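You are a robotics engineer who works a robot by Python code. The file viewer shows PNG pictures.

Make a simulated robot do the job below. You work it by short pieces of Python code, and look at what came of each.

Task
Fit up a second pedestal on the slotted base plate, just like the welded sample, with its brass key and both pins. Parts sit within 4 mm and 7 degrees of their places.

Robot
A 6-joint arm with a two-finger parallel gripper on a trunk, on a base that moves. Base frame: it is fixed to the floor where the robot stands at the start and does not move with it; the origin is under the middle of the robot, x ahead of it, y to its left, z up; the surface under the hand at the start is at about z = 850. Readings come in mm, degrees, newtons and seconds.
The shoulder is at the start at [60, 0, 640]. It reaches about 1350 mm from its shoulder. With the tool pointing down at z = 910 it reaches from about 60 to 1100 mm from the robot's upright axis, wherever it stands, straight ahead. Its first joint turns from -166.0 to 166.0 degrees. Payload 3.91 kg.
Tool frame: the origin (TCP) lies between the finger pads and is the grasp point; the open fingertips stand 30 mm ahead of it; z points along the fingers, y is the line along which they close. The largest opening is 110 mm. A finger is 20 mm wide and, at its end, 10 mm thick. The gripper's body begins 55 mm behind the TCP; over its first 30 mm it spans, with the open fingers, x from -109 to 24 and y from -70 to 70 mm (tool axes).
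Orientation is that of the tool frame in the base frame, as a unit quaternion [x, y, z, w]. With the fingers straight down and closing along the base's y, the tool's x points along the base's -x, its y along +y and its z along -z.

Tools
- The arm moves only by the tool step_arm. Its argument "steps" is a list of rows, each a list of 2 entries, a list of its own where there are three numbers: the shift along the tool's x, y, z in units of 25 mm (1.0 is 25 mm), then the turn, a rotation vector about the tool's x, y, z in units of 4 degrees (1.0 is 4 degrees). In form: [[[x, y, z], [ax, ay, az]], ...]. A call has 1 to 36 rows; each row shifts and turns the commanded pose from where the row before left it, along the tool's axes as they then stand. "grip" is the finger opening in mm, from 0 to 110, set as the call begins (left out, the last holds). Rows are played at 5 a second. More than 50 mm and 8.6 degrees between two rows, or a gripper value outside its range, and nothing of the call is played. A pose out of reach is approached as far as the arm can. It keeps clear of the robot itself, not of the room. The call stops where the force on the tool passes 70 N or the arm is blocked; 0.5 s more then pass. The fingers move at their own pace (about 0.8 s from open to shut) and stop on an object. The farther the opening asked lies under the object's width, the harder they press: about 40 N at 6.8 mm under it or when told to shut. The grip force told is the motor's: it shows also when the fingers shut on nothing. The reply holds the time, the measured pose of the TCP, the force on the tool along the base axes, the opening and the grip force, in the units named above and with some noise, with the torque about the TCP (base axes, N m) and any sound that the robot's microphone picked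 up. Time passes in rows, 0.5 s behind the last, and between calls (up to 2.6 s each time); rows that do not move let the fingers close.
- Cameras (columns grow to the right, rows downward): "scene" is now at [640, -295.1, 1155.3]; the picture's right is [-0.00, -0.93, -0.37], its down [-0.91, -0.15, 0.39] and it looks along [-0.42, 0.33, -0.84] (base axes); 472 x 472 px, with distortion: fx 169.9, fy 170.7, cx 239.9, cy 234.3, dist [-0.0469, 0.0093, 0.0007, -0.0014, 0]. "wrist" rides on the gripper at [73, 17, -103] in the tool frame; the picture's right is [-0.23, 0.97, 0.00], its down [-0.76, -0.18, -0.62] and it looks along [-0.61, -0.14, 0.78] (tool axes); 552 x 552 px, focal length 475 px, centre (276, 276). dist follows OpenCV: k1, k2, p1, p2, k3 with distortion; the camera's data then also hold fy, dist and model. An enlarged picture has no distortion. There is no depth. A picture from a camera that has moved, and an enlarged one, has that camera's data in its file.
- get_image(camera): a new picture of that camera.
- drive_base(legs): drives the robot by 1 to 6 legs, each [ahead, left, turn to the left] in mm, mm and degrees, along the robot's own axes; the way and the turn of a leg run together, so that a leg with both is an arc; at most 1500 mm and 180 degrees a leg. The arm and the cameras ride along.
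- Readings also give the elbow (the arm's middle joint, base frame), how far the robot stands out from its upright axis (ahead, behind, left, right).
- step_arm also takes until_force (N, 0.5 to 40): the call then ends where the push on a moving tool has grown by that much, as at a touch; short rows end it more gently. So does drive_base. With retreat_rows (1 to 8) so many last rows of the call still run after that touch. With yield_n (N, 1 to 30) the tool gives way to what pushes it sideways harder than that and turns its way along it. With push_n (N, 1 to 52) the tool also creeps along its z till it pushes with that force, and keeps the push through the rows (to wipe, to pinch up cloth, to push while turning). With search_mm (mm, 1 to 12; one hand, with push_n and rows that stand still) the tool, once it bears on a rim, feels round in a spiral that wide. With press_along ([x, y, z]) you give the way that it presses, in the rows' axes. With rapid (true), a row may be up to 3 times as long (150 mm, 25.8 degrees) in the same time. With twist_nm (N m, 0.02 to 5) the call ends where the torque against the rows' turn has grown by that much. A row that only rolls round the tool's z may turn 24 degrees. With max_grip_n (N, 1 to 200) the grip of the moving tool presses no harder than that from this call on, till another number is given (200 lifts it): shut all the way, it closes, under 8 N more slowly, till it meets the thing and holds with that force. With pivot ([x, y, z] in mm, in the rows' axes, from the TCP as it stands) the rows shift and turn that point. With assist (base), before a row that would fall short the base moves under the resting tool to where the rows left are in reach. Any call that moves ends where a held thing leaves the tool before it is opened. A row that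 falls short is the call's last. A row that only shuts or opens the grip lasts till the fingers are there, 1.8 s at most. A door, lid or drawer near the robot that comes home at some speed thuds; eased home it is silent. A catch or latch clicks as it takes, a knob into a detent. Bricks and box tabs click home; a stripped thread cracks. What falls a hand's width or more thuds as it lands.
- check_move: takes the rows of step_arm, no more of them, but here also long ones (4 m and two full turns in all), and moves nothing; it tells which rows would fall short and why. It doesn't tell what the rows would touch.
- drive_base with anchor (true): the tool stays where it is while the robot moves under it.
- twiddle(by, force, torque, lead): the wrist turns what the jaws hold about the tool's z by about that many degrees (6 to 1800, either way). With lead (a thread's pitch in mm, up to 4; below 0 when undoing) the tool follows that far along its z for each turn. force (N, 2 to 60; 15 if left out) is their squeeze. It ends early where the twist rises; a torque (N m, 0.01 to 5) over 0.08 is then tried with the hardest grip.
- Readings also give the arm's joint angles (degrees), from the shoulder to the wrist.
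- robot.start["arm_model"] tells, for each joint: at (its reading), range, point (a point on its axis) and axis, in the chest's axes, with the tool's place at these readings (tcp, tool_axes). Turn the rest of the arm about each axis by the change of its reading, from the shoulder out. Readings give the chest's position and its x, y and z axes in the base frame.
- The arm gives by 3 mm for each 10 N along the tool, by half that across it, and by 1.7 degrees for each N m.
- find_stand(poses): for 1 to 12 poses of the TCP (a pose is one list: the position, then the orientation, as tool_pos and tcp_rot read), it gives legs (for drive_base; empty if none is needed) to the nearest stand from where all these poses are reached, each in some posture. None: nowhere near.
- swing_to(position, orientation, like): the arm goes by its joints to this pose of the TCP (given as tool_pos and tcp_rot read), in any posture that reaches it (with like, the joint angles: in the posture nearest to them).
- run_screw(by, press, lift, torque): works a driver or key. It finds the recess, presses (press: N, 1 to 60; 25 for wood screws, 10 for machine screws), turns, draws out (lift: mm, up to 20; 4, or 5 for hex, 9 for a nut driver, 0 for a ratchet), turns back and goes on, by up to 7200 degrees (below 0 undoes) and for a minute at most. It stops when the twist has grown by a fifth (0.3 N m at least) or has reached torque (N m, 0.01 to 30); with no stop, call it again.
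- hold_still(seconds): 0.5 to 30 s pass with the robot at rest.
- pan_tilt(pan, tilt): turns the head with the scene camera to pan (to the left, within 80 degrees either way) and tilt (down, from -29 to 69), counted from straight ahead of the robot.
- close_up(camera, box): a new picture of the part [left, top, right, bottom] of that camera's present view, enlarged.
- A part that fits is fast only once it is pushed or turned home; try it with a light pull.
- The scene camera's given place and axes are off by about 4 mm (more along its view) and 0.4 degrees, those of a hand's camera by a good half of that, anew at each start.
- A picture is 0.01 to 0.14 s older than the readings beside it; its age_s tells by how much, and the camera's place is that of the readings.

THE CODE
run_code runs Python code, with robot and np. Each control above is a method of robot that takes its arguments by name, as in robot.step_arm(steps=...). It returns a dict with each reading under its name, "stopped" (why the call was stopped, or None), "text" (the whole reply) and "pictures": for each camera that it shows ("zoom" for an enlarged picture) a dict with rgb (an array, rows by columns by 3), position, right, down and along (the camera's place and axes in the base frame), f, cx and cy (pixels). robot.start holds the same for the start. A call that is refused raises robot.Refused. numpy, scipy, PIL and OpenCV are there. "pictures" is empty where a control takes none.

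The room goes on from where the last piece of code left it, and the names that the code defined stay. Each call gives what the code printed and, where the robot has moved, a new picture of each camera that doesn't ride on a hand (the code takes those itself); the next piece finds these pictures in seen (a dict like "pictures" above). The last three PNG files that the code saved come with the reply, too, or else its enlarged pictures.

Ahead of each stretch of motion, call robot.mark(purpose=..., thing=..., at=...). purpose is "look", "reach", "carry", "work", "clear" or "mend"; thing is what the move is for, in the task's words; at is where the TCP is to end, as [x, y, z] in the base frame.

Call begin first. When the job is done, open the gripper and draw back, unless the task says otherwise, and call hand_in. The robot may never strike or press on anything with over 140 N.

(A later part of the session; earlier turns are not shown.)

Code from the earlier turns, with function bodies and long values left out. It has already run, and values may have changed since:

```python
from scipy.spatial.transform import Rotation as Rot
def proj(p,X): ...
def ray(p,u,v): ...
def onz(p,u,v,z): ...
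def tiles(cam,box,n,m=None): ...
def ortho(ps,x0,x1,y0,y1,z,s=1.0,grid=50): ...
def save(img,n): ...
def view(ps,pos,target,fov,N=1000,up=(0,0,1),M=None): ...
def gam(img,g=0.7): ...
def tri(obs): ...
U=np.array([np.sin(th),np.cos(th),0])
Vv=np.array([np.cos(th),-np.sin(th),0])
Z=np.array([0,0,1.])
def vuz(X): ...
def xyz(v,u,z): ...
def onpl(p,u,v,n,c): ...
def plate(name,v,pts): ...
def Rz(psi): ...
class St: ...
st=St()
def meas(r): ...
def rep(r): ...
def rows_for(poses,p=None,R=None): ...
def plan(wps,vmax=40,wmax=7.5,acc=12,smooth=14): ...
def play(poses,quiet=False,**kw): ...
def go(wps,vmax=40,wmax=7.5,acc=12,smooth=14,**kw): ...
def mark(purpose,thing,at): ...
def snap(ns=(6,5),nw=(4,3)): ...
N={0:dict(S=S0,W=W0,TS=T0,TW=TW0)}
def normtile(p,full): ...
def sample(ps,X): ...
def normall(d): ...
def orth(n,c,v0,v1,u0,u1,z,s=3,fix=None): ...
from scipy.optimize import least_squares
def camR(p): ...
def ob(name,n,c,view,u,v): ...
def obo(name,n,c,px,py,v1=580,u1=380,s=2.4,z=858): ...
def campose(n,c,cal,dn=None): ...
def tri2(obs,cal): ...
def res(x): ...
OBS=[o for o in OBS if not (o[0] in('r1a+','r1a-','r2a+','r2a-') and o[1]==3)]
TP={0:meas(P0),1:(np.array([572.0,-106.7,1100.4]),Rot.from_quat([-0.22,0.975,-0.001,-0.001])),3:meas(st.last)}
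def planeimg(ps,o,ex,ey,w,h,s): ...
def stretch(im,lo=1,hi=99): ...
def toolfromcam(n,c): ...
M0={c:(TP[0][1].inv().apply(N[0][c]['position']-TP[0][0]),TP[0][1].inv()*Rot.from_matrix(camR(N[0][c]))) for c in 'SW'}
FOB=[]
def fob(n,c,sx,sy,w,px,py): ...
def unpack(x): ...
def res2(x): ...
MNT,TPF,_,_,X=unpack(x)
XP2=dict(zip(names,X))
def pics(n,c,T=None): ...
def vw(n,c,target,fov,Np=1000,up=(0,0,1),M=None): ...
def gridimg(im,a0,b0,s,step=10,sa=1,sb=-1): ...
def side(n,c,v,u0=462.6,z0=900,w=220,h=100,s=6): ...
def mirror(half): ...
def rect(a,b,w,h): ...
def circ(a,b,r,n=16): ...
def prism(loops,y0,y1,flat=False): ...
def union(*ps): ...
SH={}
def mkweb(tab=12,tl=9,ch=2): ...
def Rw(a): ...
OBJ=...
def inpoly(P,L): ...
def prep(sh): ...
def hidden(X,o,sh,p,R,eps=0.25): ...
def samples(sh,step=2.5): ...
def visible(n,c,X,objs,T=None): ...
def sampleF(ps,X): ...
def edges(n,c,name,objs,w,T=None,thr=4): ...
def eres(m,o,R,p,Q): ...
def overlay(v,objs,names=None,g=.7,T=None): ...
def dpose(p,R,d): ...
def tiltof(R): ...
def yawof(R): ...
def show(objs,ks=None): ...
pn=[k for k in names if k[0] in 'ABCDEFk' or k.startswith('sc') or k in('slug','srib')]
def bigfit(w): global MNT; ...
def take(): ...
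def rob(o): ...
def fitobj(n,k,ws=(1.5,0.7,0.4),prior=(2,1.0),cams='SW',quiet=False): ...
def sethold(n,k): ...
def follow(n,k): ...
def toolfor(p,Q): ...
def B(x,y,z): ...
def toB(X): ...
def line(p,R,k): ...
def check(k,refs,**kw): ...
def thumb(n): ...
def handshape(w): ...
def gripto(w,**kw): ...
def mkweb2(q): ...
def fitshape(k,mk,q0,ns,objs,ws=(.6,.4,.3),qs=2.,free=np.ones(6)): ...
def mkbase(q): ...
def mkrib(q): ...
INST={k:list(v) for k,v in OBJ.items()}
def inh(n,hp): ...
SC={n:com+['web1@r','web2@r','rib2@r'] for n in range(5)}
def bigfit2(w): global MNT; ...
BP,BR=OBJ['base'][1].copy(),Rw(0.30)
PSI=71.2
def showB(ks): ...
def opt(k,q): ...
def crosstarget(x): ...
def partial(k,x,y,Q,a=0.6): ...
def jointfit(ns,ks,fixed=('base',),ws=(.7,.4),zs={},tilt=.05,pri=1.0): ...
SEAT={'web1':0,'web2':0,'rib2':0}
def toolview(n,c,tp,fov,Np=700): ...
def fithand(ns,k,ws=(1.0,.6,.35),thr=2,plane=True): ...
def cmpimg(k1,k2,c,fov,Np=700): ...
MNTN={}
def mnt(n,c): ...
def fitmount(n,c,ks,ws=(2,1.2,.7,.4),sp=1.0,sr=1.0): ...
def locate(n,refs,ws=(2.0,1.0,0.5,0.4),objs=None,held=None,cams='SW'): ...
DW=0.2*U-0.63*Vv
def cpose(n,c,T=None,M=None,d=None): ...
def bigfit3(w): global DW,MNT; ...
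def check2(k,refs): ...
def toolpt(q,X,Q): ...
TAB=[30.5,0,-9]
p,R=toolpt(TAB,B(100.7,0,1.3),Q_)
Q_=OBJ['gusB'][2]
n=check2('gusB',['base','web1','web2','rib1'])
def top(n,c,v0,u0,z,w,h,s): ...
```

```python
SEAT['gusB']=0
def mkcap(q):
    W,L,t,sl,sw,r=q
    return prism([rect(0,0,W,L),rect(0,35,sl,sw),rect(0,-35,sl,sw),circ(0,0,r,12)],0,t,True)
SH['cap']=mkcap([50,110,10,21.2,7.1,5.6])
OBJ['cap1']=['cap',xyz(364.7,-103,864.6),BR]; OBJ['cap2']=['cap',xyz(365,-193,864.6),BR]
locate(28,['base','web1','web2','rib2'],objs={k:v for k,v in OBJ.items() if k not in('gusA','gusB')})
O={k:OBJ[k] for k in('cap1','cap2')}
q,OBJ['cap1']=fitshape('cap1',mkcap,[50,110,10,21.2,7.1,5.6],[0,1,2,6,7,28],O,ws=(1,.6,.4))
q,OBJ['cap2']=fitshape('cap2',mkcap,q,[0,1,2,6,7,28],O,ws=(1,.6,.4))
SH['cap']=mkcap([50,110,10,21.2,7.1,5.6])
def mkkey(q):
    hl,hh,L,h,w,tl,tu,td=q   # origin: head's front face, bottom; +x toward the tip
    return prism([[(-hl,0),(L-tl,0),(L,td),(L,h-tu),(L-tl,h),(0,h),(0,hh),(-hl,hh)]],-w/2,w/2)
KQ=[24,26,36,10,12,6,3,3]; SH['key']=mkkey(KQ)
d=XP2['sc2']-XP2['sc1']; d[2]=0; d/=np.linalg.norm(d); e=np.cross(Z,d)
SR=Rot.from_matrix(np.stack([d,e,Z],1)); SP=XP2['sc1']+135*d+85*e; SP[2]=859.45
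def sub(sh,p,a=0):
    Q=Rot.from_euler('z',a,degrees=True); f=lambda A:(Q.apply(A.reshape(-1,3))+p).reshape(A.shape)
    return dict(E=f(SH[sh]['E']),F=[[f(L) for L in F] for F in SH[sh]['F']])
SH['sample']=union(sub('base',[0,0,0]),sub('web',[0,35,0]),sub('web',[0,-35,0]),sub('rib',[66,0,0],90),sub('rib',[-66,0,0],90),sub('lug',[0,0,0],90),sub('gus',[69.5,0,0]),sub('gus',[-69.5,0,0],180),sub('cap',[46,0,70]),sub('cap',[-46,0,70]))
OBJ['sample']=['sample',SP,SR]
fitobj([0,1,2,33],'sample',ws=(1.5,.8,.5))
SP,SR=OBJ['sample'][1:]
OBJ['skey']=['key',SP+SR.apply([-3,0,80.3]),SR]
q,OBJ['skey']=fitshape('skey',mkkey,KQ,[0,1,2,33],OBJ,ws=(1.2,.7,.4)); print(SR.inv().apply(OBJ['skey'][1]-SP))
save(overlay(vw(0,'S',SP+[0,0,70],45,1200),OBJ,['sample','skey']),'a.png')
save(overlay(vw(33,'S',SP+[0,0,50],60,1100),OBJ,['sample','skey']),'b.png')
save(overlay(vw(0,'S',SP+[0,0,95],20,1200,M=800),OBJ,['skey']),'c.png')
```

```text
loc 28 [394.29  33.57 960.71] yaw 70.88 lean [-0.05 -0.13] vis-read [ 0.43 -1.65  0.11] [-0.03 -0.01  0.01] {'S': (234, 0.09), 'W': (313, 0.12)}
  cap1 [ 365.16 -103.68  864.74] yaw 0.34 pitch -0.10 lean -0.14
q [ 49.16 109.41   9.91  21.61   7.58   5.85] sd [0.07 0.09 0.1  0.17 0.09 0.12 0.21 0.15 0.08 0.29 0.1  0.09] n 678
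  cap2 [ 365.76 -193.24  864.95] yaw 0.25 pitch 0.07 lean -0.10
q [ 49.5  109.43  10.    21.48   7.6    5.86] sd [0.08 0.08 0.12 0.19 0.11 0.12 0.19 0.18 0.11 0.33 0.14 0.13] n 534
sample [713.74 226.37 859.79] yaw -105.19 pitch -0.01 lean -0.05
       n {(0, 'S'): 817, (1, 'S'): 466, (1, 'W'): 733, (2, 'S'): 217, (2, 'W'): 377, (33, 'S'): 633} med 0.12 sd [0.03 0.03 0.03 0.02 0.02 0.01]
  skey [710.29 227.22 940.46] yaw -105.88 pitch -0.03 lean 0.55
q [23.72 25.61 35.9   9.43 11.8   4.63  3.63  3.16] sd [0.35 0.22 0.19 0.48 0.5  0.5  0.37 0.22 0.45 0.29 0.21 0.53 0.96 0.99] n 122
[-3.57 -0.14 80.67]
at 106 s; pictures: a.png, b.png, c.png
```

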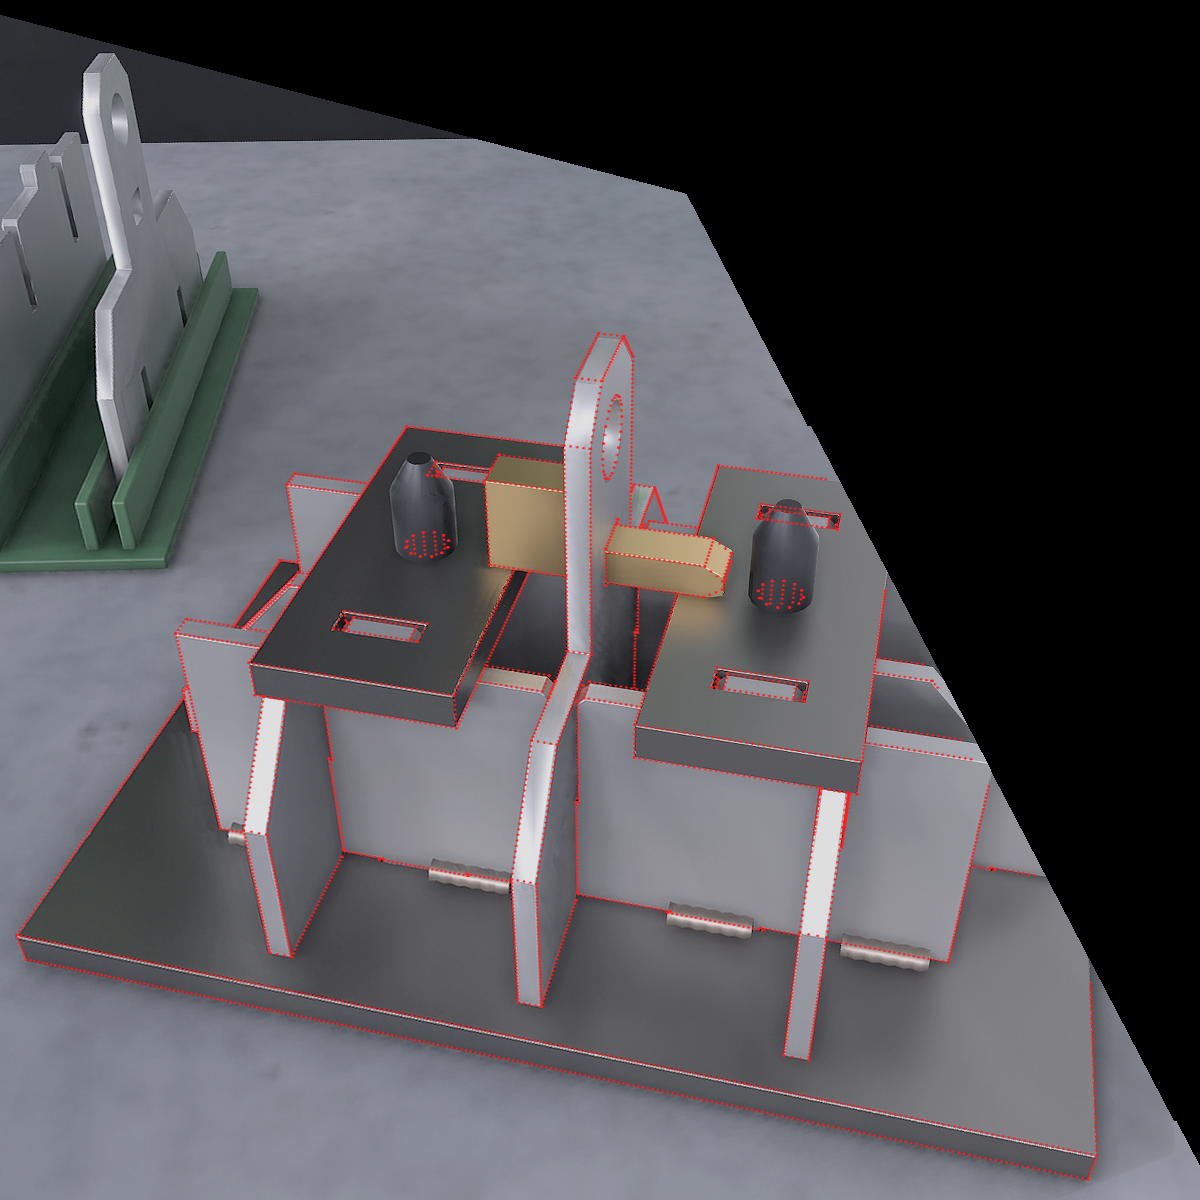

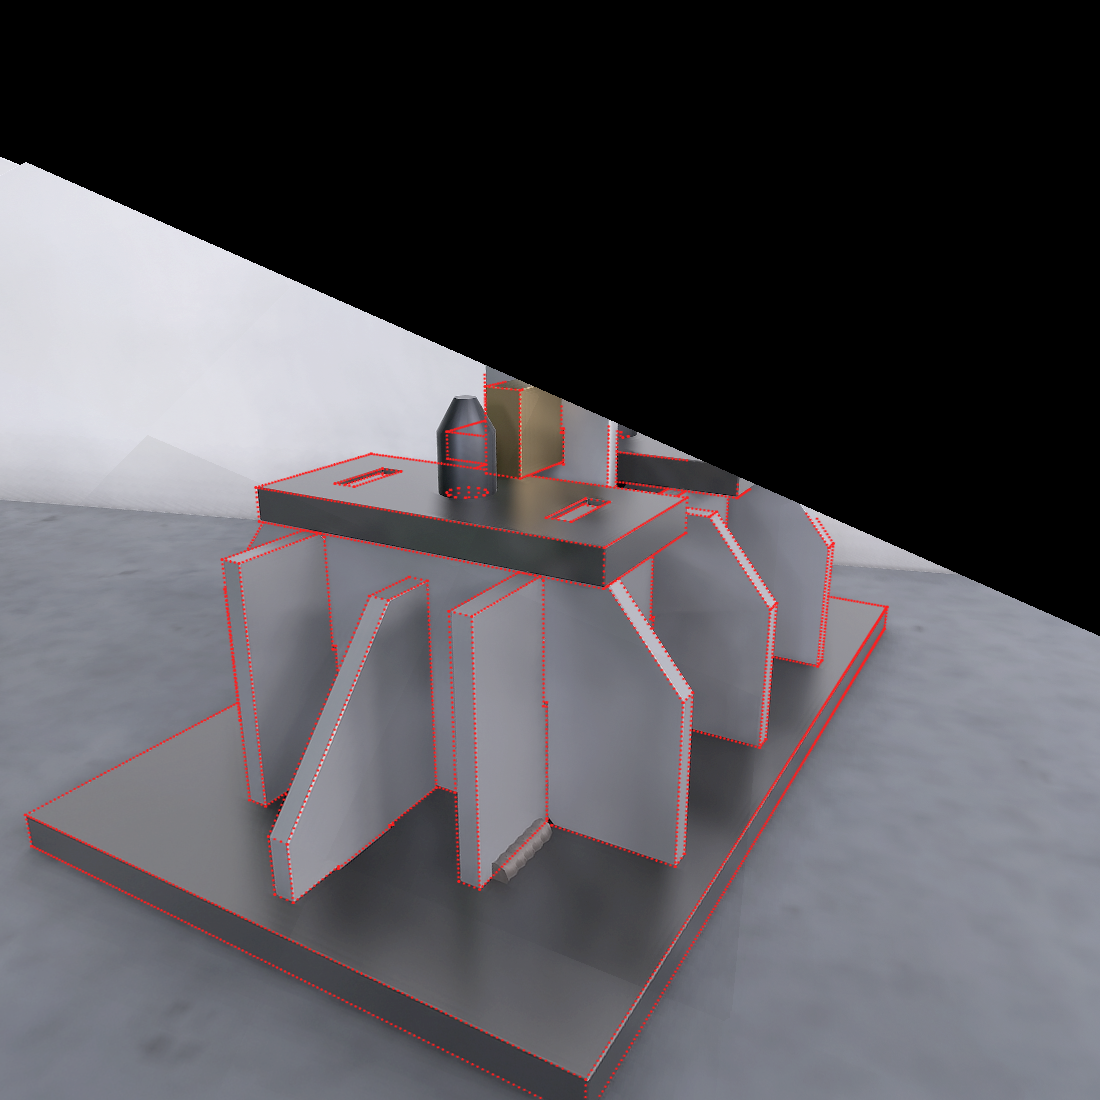

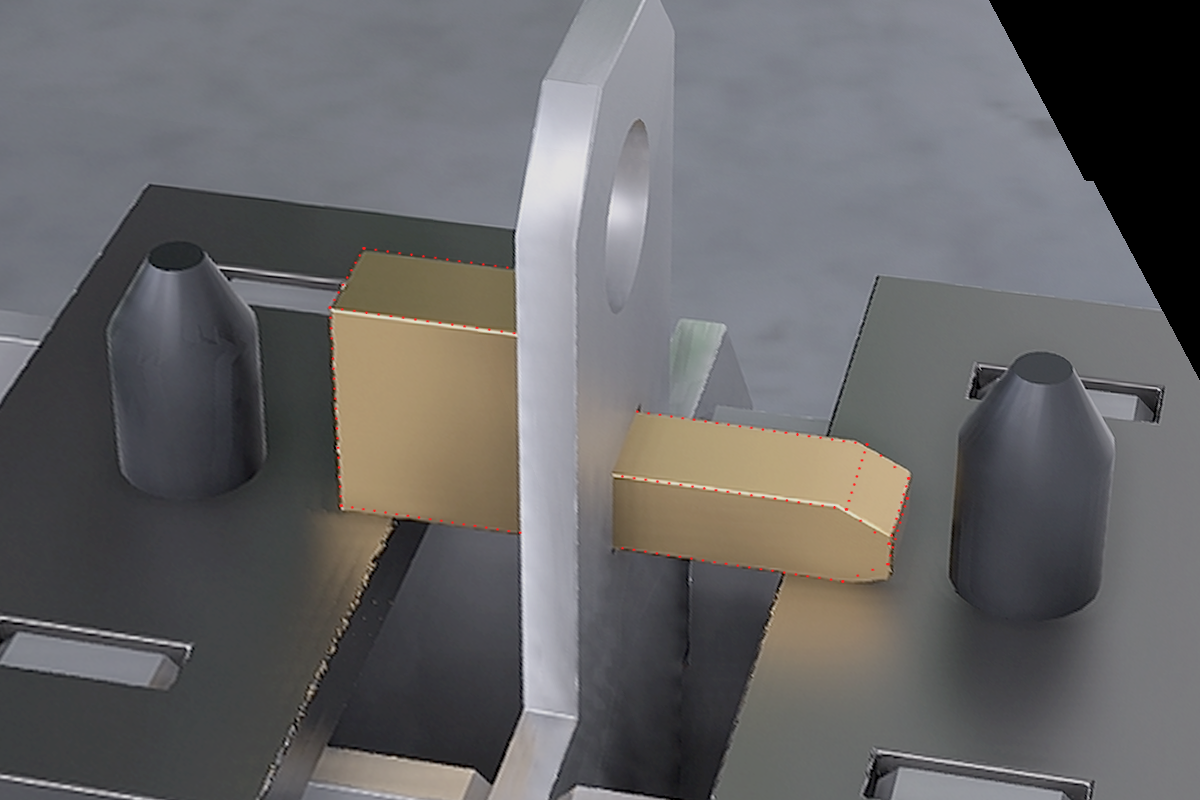

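```python
SAMPLE={k:OBJ.pop(k) for k in ('sample','skey')}
mark('clear','second gusset',st.p+[0,0,70])
r=gripto(22)
p0=st.p.copy(); tgt=opt('cap1',[0,0,27.5]); PS2=PSI-90
r=go([(p0+BR.apply([2,0,72]),None)],vmax=30,acc=12)
mark('reach','first top plate',tgt)
path=plan([(np.r_[tgt[:2],1005],Rz(PS2)),(tgt+[0,0,22],None)],vmax=40,acc=8,smooth=28)
r=play(path+path[-1:],grip=70)
n=take(); locate(n,['base','cap1','cap2','web1','web2','rib2']); N[n]['keep']=True
jointfit([n],['cap1','cap2','gusA'],fixed=('base','web1','web2','rib2'),ws=(1,.6,.4)); show(OBJ,['cap1','cap2']); print(vuz(st.p))
save(overlay(vw(n,'W',opt('cap1',[0,0,10]),60,1000),OBJ,['cap1','cap2','base']),'w.png')
save(overlay(vw(n,'S',opt('cap1',[60,0,10]),100,1200,up=Vv),OBJ),'s.png')
```

```text
t 106.5 pos [441.8  78.4 922.8] vuz [391.82 218.65 922.8 ] cmd-meas [ 1.59 -0.55  1.19] yaw -109.12 lean v,u [-0.05  0.32] F(vuz) [-0.07  0.19  0.8 ] M [0.02 0.05 0.02] w 21.4 gf 0.1 stopped None
   | mean force: [-0.19, -0.24, 0.32]
   | joints allow a turn about the tool's z of: [50.0, -290.0]
t 107.9 pos [445.   80.1 995.6] vuz [394.29 221.3  995.6 ] cmd-meas [-0.88 -1.2   0.39] yaw -109.12 lean v,u [-0.05  0.32] F(vuz) [-0.29  0.22 -0.3 ] M [-0.01 -0.01  0.  ] w 21.4 gf 0.0 stopped None
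   | joints allow a turn about the tool's z of: [50.0, -290.0]
t 112.1 pos [ 309.9 -215.7  912.3] vuz [ 363.42 -102.42  912.3 ] cmd-meas [ 1.67 -1.21  1.94] yaw -19.11 lean v,u [-0.04  0.23] F(vuz) [ 0.28  0.1  -0.2 ] M [ 0.01 -0.02 -0.03] w 70.0 gf 0.0 stopped None
   | joints allow a turn about the tool's z of: [190.0, -150.0]
snap 31.0 s; spread S [0. 0. 0.] W [0. 0. 0.]
loc 37 [ 364.28 -103.39  912.82] yaw -19.10 lean [0.07 0.21] vis-read [ 0.86 -0.97  0.52] [-0.01 -0.11  0.02] {'S': (460, 0.12), 'W': (176, 0.09)}
  cap1 in base frame [-235.36   30.02    5.13] yaw 0.01 pitch 0.18 lean -0.05
  cap2 in base frame [-325.54   30.02    5.39] yaw 0.25 pitch 0.38 lean -0.06
  gusA in base frame [-69.01   0.18   0.13] yaw -179.70 pitch -0.13 lean -0.11
   counts {'cap1': 267, 'cap2': 49, 'gusA': 69, 'base': 80, 'web1': 51, 'web2': 116, 'rib2': 86}
  cap1 [ 365.24 -103.76  864.58] yaw 0.31 pitch 0.18 lean -0.05
  cap2 [ 365.7  -193.94  864.84] yaw 0.55 pitch 0.38 lean -0.06
[ 364.36 -103.51  912.71]
at 112 s; pictures: scene, w.png, s.png
```

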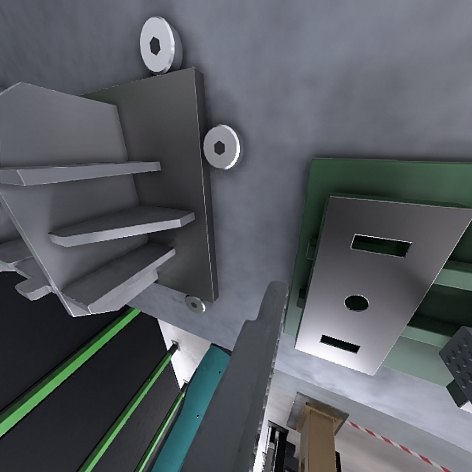

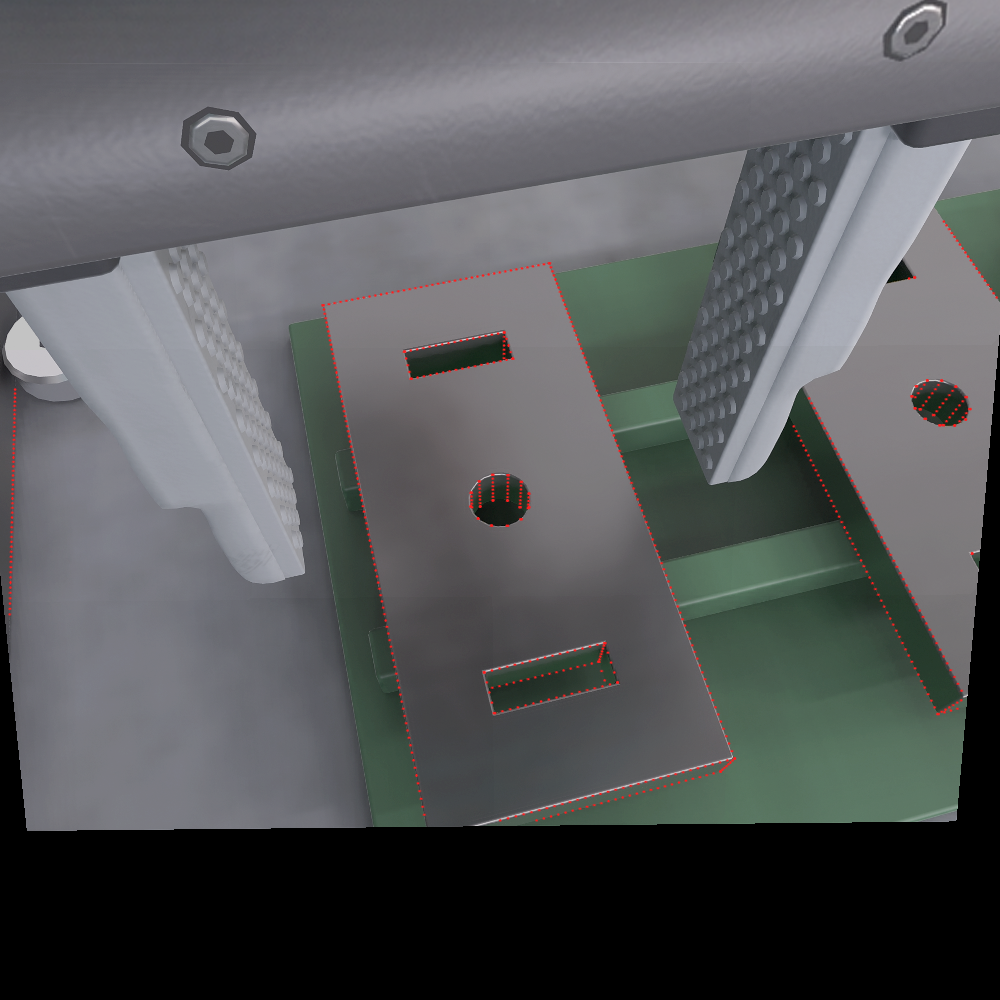

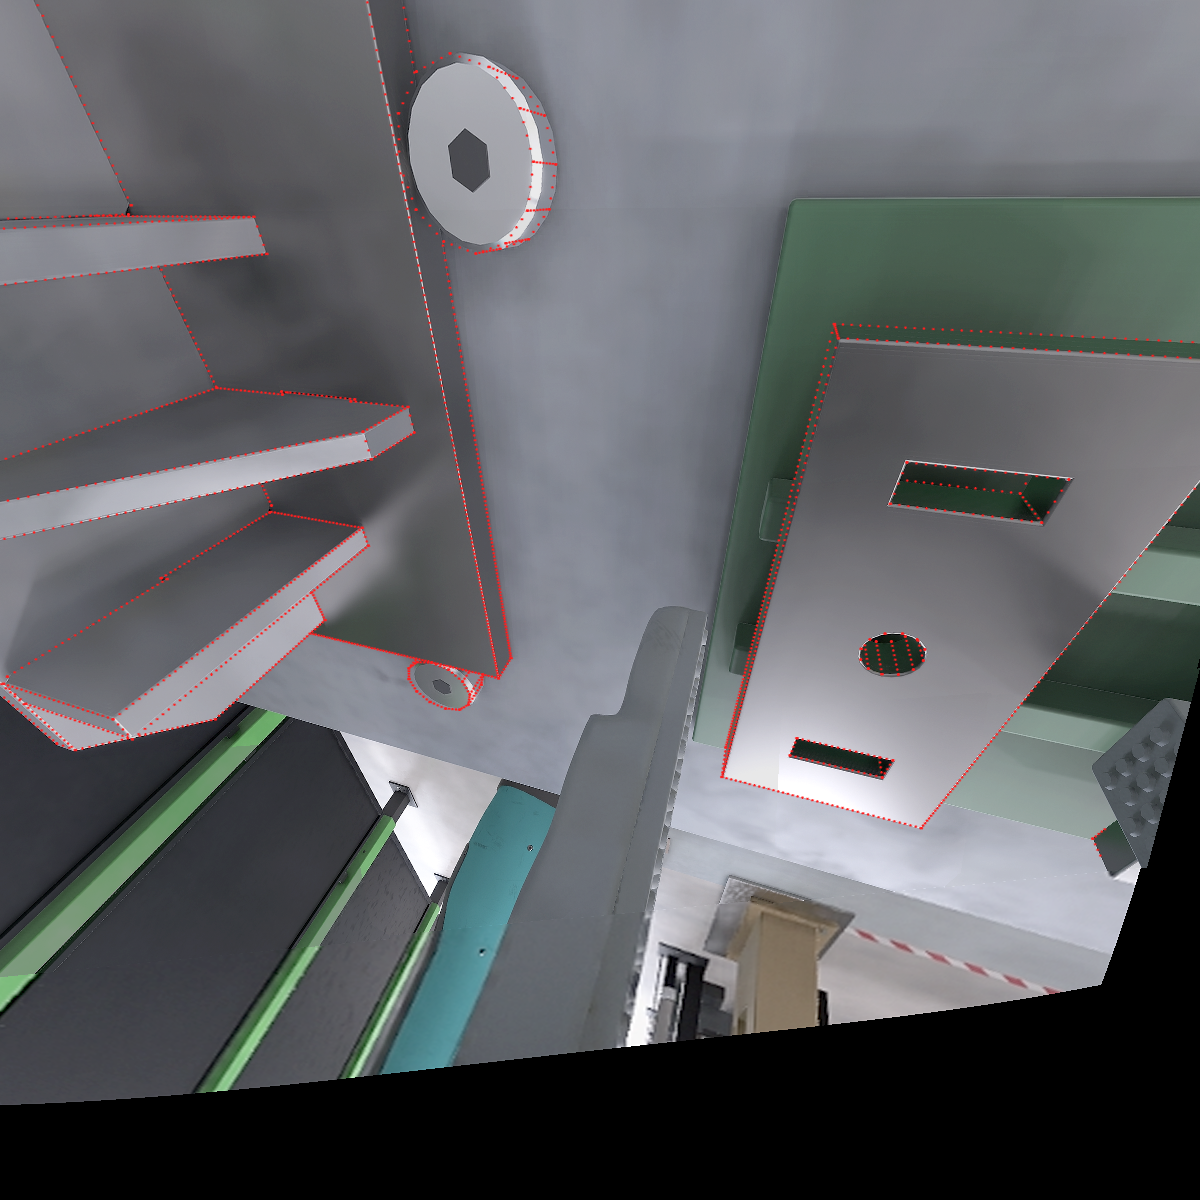

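```python
SH['cap']=prism([rect(0,0,49.8,109.8),rect(0,35,21.3,7.2),rect(0,-35,21.3,7.2),circ(0,0,5.75,14)],0,10,True)
tgt=opt('cap1',[0,0,27])
r=go([(tgt,Rz(PS2))],vmax=9,acc=4,until_force=6)
assert not r['stopped']
r=gripto(0)
assert 45<r['width']<52
n=take(); locate(n,['base','cap2','web1','web2','rib2','gusA']); fitobj(n,'cap1'); sethold(n,'cap1')
def tabtarget(x):
    a,b=toB(opt('web1',[x,0,77])),toB(opt('web2',[x,0,77])); c=(a+b)/2; d=b-a
    print('tabs',a,b)
    return c[0],c[1],Rw(.3+np.degrees(np.arctan2(d[1],d[0]))-90)
cx,cy,CR=tabtarget(46)
pf,Rf=toolfor(B(cx,cy,70),CR)
mark('carry','first top plate',pf)
p0=st.p.copy()
path=plan([(p0+[0,0,105],None),(pf+[0,0,40],Rf),(pf+[0,0,19],Rf)],vmax=34,wmax=7,acc=7,smooth=16)
r=play(path+path[-1:])
n=check2('cap1',['base','web1','web2','rib1','rib2'])
jointfit([n],['web1','web2','rib1','gusB','cap1'],zs=SEAT,ws=(1,.6,.4),tilt=.15); sethold(n,'cap1'); cx,cy,CR=tabtarget(46)
save(overlay(vw(n,'W',opt('cap1',[0,0,0]),60,1000),OBJ),'w.png')
save(overlay(vw(n,'S',opt('cap1',[20,0,0]),80,1100,up=Vv),OBJ),'s.png')
```

```text
t 113.5 pos [ 312.1 -216.   891. ] vuz [ 365.6  -101.98  891.  ] cmd-meas [-0.38 -1.86  0.58] yaw -18.64 lean v,u [-0.07 -0.25] F(vuz) [-0.98  0.08  0.5 ] M [-0.01 -0.04  0.05] w 70.0 gf 0.1 stopped None
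   | joints allow a turn about the tool's z of: [190.0, -150.0]
t 114.8 pos [ 312.1 -216.3  891.2] vuz [ 365.7  -102.27  891.2 ] cmd-meas [-0.48 -1.58  0.38] yaw -18.64 lean v,u [-0.21 -0.15] F(vuz) [ 0.41 -0.28  1.9 ] M [-0.07 -0.01  0.01] w 49.8 gf 40.1 stopped None
   | mean force: [-0.23, -0.4, 1.12]
   | joints allow a turn about the tool's z of: [190.0, -150.0]
snap 29.3 s; spread S [0. 0. 0.] W [0. 0. 0.]
loc 38 [ 365.78 -103.91  891.91] yaw -18.58 lean [-0.12 -0.26] vis-read [ 0.08 -1.64  0.71] [-0.1  -0.09  0.06] {'S': (266, 0.07), 'W': (47, 0.04)}
  cap1 [ 365.54 -104.11  864.57] yaw 0.25 pitch 0.05 lean 0.18
       n {(38, 'S'): 94, (38, 'W'): 112} med 0.08 sd [0.05 0.06 0.07 0.34 0.16 0.08]
in hand [ 0.18 -0.08 27.34] [-179.94    0.31   90.27]
tabs [ 45.75 -34.56  77.48] [46.   35.57 77.25]
t 118.6 pos [430.3  38.7 975.5] vuz [393.95 177.37 975.5 ] cmd-meas [-0.52  0.49  0.29] yaw -19.00 lean v,u [ 0.26 -0.19] F(vuz) [ 0.03 -0.09 -4.2 ] M [-0.03  0.01  0.  ] w 49.8 gf 39.5 stopped None
   | joints allow a turn about the tool's z of: [140.0, -190.0]
snap 30.7 s; spread S [0. 0. 0.] W [0. 0. 0.]
loc 39 [393.28 176.78 975.14] yaw -19.05 lean [ 0.33 -0.13] vis-read [-0.67 -0.59 -0.36] [ 0.06 -0.06 -0.05] {'S': (162, 0.05), 'W': (195, 0.16)}
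  cap1 in base frame [44.89  0.53 88.35] yaw -0.52 pitch 0.18 lean -0.27
  web1 in base frame [  0.03 -34.55   0.  ] yaw 0.07 pitch -0.04 lean 0.06
  web2 in base frame [ 0.38 35.39  0.  ] yaw 0.05 pitch 0.03 lean -0.03
  rib1 in base frame [66.52  0.78  0.  ] yaw -90.25 pitch 0.01 lean 0.00
  gusB in base frame [70.24  0.27  0.  ] yaw 0.17 pitch 0.00 lean -0.01
  cap1 in base frame [45.28  0.38 88.16] yaw -0.45 pitch -0.02 lean -0.28
   counts {'web1': 103, 'web2': 104, 'rib1': 37, 'gusB': 93, 'cap1': 210, 'base': 84}
in hand [ 0.11 -0.06 27.34] [-179.99    0.15   90.2 ]
tabs [ 46.08 -34.57  76.97] [46.33 35.47 77.03]
at 119 s; pictures: scene, w.png, s.png
```

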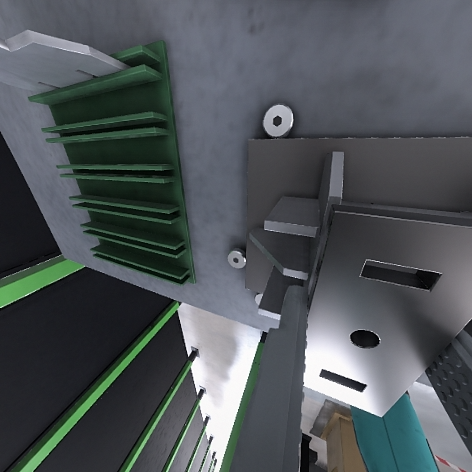

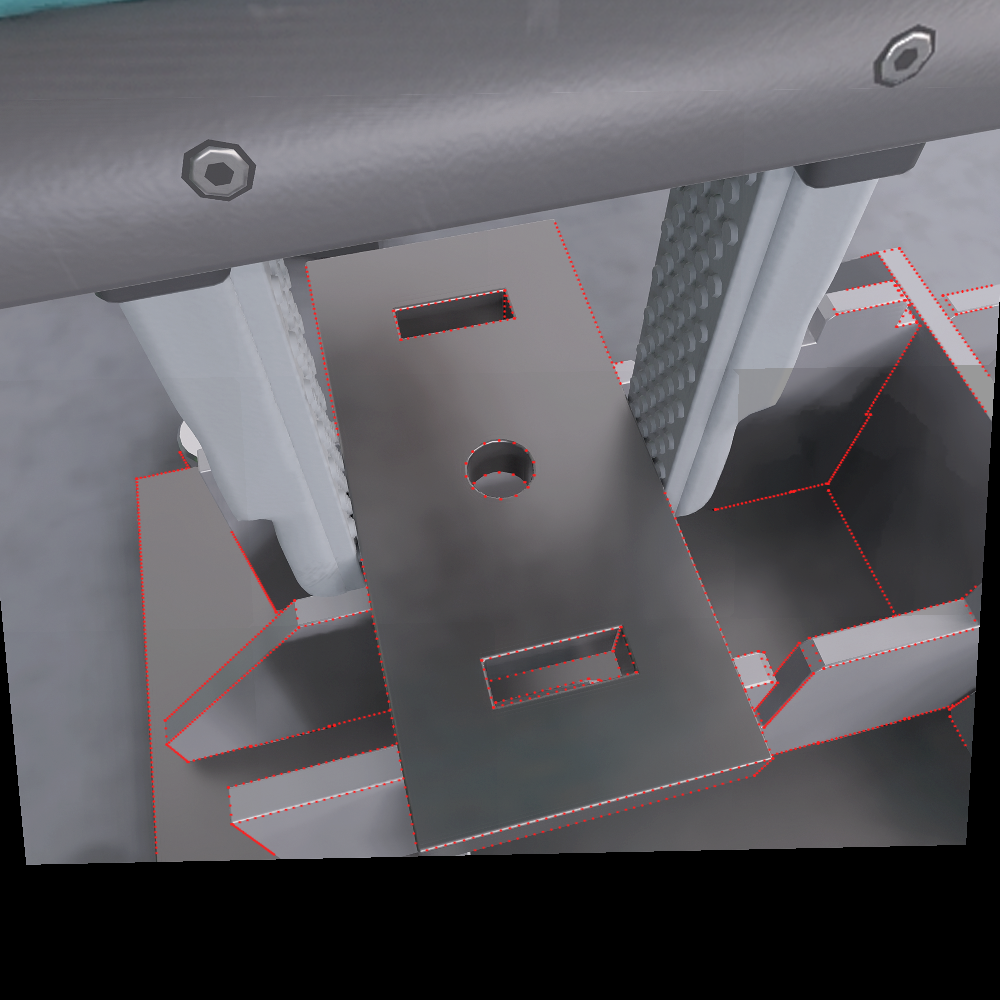

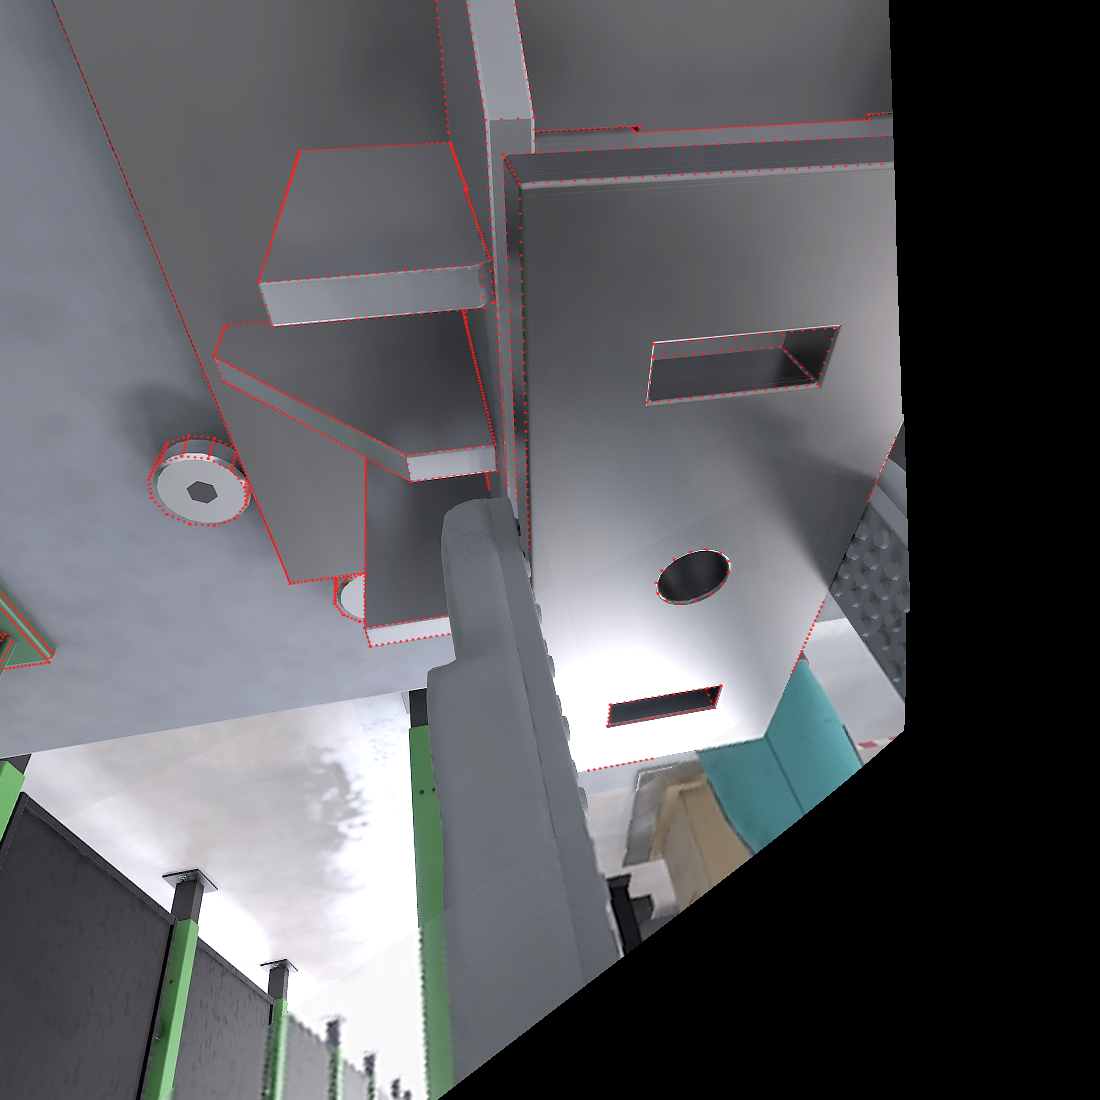

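```python
REF=['base','web1','web2','rib1','rib2','gusA','gusB']
x_,y_,Q_=partial('cap1',cx,cy,CR,.7)
p,R=toolfor(B(x_,y_,81.5),Q_)
r=play(line(p,R,3)+[(p,R)])
n=check2('cap1',REF); thumb(n)
c=toB(OBJ['cap1'][1])
if abs(c[0]-cx)<1.2 and abs(c[1]-cy)<.5:
    x_,y_,Q_=partial('cap1',cx,cy,CR,.5)
    r=play([toolfor(B(x_,y_,z),Q_) for z in (80,78.5,77,75,73,71,69.5,68.2)],until_force=8)
    n=check2('cap1',REF); thumb(n)
```

```text
t 119.5 pos [429.2  39.5 969.6] vuz [392.65 177.77 969.6 ] cmd-meas [ 0.77  0.05 -1.31] yaw -18.64 lean v,u [-0.21 -0.15] F(vuz) [-0.28 -0.1  -4.5 ] M [-0.    0.01  0.01] w 49.8 gf 39.4 stopped None
   | joints allow a turn about the tool's z of: [140.0, -190.0]
snap 29.8 s; spread S [0. 0. 0.] W [0. 0. 0.]
loc 40 [393.55 177.82 969.15] yaw -18.57 lean [-0.2  -0.18] vis-read [ 0.91  0.05 -0.45] [-0.03 -0.01  0.07] {'S': (208, 0.05), 'W': (243, 0.05)}
  cap1 in base frame [45.92  0.43 82.36] yaw 0.03 pitch -0.02 lean 0.22
t 121.4 pos [430.2  40.4 957.3] vuz [393.3  178.95 957.3 ] cmd-meas [ 0.2  -0.99 -2.31] yaw -19.11 lean v,u [-0.06 -0.36] F(vuz) [-0.84 -0.93  1.1 ] M [0.02 0.11 0.02] w 49.8 gf 40.1 stopped None
   | joints allow a turn about the tool's z of: [140.0, -190.0]
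snap 33.3 s; spread S [0. 0. 0.] W [0. 0. 0.]
loc 41 [393.12 178.65 956.88] yaw -18.99 lean [-0.1 -0.3] vis-read [-0.18 -0.29 -0.42] [0.06 0.04 0.12] {'S': (205, 0.06), 'W': (267, 0.06)}
  cap1 in base frame [46.7   0.81 70.09] yaw -0.39 pitch -0.15 lean 0.11
at 121 s; pictures: scene, w.png
```

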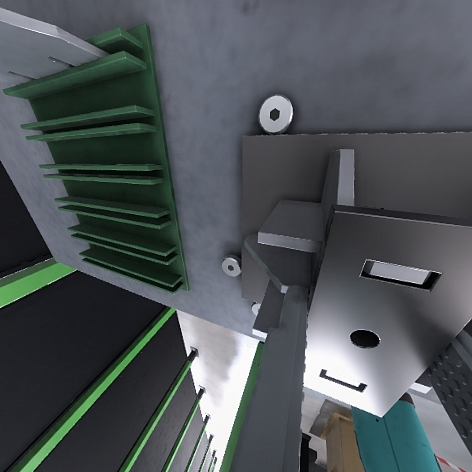

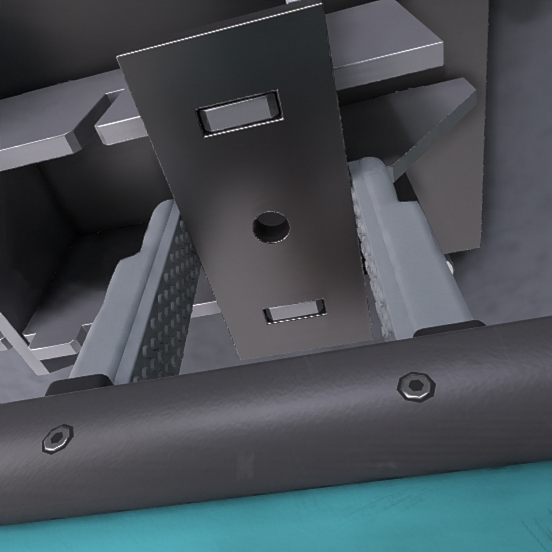

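```python
SEAT['cap1']=70; REF.append('cap1')
mark('clear','first top plate',st.p+[0,0,40])
r=gripto(63)
p0=st.p.copy(); tgt=opt('cap2',[0,0,27])
mark('reach','second top plate',tgt)
path=plan([(p0+[0,0,42],None),(np.r_[tgt[:2],990],Rz(PS2)),(tgt+[0,0,26],None)],vmax=40,acc=8,smooth=20)
r=play(path+path[-1:])
n=take(); locate(n,['base','cap2','web1','web2','rib2','gusA']); N[n]['keep']=True
fitobj(n,'cap2')
save(overlay(vw(n,'W',opt('cap2',[-10,0,10]),64,1000),OBJ,['cap2']),'w.png')
save(top(n,'W',365,-220,874.6,160,140,6),'a.png')
```

```text
t 122.4 pos [431.   40.2 957.6] vuz [394.12 179.02 957.6 ] cmd-meas [-1.   -0.36 -0.72] yaw -19.00 lean v,u [-0.04 -0.47] F(vuz) [-0.13  0.69 -0.3 ] M [0.03 0.02 0.  ] w 62.6 gf 0.0 stopped None
   | mean force: [-0.19, -0.99, -0.9]
   | joints allow a turn about the tool's z of: [140.0, -190.0]
t 126.9 pos [ 283. -302.  914.] vuz [ 366.24 -192.77  914.  ] cmd-meas [-0.57 -1.35  3.84] yaw -18.64 lean v,u [0.07 0.25] F(vuz) [0.47 0.16 0.7 ] M [ 0.    0.02 -0.04] w 62.6 gf 0.1 stopped None
   | joints allow a turn about the tool's z of: [200.0, -130.0]
snap 34.9 s; spread S [0. 0. 0.] W [0. 0. 0.]
loc 42 [ 366.94 -193.88  914.06] yaw -18.63 lean [0.08 0.17] vis-read [ 0.7  -1.11  0.06] [-0.08 -0.    0.01] {'S': (420, 0.11), 'W': (121, 0.07)}
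  cap2 [ 365.71 -193.93  864.85] yaw 0.27 pitch 0.24 lean 0.04
       n {(42, 'S'): 141, (42, 'W'): 120} med 0.07 sd [0.04 0.05 0.06 0.25 0.12 0.07]
at 127 s; pictures: scene, w.png, a.png
```

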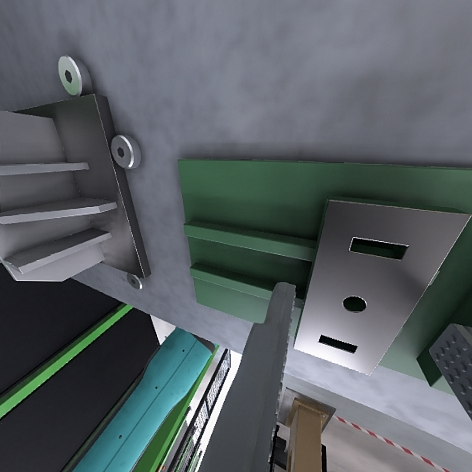

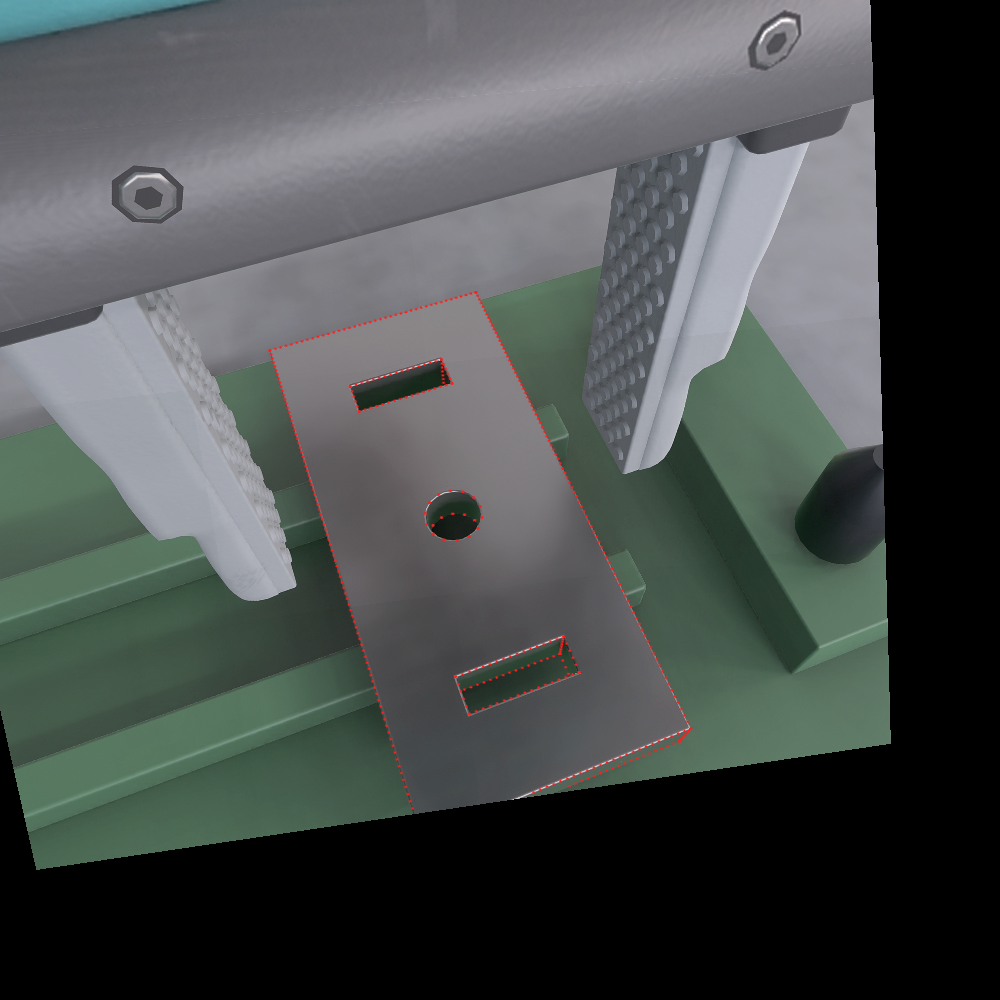

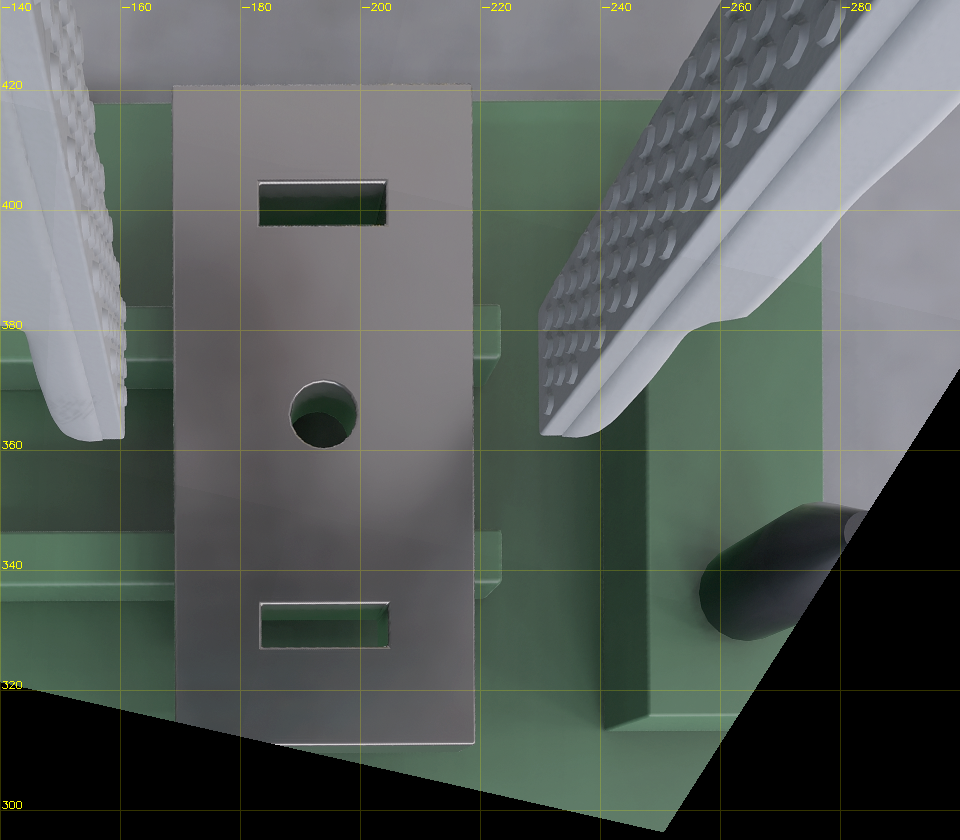

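```python
tgt=opt('cap2',[0,0,27])
r=go([(tgt+0.3*Vv,Rz(PS2+.1))],vmax=9,acc=4,until_force=6)
assert not r['stopped']
r=gripto(0)
assert 45<r['width']<52
n=take(); locate(n,['base','web1','web2','rib2','gusA']); fitobj(n,'cap2'); sethold(n,'cap2')
cx,cy,CR=tabtarget(-46)
pf,Rf=toolfor(B(cx,cy,70),CR)
mark('carry','second top plate',pf)
p0=st.p.copy()
path=plan([(p0+[0,0,105],None),(pf+[0,0,40],Rf),(pf+[0,0,19],Rf)],vmax=34,wmax=7,acc=7,smooth=16)
r=play(path+path[-1:])
n=check2('cap2',REF)
jointfit([n],['web1','web2','rib2','gusA','cap1','cap2'],zs=SEAT,ws=(1,.6,.4),tilt=.15); sethold(n,'cap2'); cx,cy,CR=tabtarget(-46)
save(overlay(vw(n,'W',opt('cap2',[0,0,0]),60,1000),OBJ),'w.png')
```

```text
t 128.4 pos [ 281.4 -301.4  892.4] vuz [ 364.53 -192.73  892.4 ] cmd-meas [ 1.5  -1.31 -0.55] yaw -18.75 lean v,u [0.07 0.25] F(vuz) [-0.09 -0.67  0.6 ] M [-0.02  0.02 -0.01] w 62.6 gf 0.0 stopped None
   | joints allow a turn about the tool's z of: [200.0, -130.0]
t 129.3 pos [ 281.5 -301.4  892.4] vuz [ 364.63 -192.7   892.4 ] cmd-meas [ 1.41 -1.34 -0.55] yaw -18.64 lean v,u [0.07 0.25] F(vuz) [0.69 0.13 0.6 ] M [ 0.05 -0.08  0.02] w 50.0 gf 39.8 stopped None
   | mean force: [-0.11, 0.1, -0.13]
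   | joints allow a turn about the tool's z of: [200.0, -130.0]
snap 33.5 s; spread S [0. 0. 0.] W [0. 0. 0.]
loc 43 [ 366.02 -193.55  892.62] yaw -18.65 lean [0.07 0.18] vis-read [ 1.4  -0.86  0.22] [-0.06  0.01 -0.01] {'S': (208, 0.08), 'W': (1, 0.0)}
  cap2 [ 365.57 -193.59  864.7 ] yaw 0.23 pitch 0.15 lean 0.03
       n {(43, 'S'): 91, (43, 'W'): 119} med 0.08 sd [0.04 0.06 0.07 0.29 0.14 0.08]
in hand [ 0.49 -0.12 27.91] [-179.9    -0.04   90.21]
tabs [-45.92 -34.69  77.03] [-45.67  35.39  76.98]
t 133.3 pos [401.5 -47.  974.2] vuz [394.78  86.97 974.2 ] cmd-meas [-0.43 -0.9   2.16] yaw -19.23 lean v,u [-0.21 -0.15] F(vuz) [ 0.79 -0.15 -3.9 ] M [-0.01  0.01  0.  ] w 50.0 gf 40.3 stopped None
   | joints allow a turn about the tool's z of: [160.0, -180.0]
snap 30.3 s; spread S [0. 0. 0.] W [0. 0. 0.]
loc 44 [395.03  86.39 973.83] yaw -19.09 lean [-0.2 -0.2] vis-read [ 0.26 -0.57 -0.37] [-0.04 -0.    0.13] {'S': (430, 0.09), 'W': (197, 0.11)}
  cap2 in base frame [-45.58  -0.19  86.46] yaw -0.51 pitch -0.23 lean 0.30
  web1 in base frame [ -0.14 -34.51   0.01] yaw 0.01 pitch 0.03 lean 0.04
  web2 in base frame [ 0.21 35.54  0.01] yaw 0.01 pitch -0.00 lean 0.02
  rib2 in base frame [-65.94   0.94  -0.  ] yaw -90.04 pitch -0.02 lean -0.05
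  gusA in base frame [-69.2   -0.01   0.  ] yaw -179.77 pitch 0.00 lean 0.02
  cap1 in base frame [46.57  0.19 70.01] yaw -0.28 pitch 0.04 lean 0.02
  cap2 in base frame [-45.67  -0.19  86.43] yaw -0.49 pitch -0.36 lean 0.32
   counts {'web1': 124, 'web2': 159, 'rib2': 45, 'gusA': 35, 'cap1': 178, 'cap2': 219, 'base': 71}
in hand [ 0.4  -0.05 27.9 ] [-179.85   -0.15   90.16]
tabs [-46.18 -34.57  76.98] [-45.79  35.5   77.01]
at 133 s; pictures: scene, w.png
```

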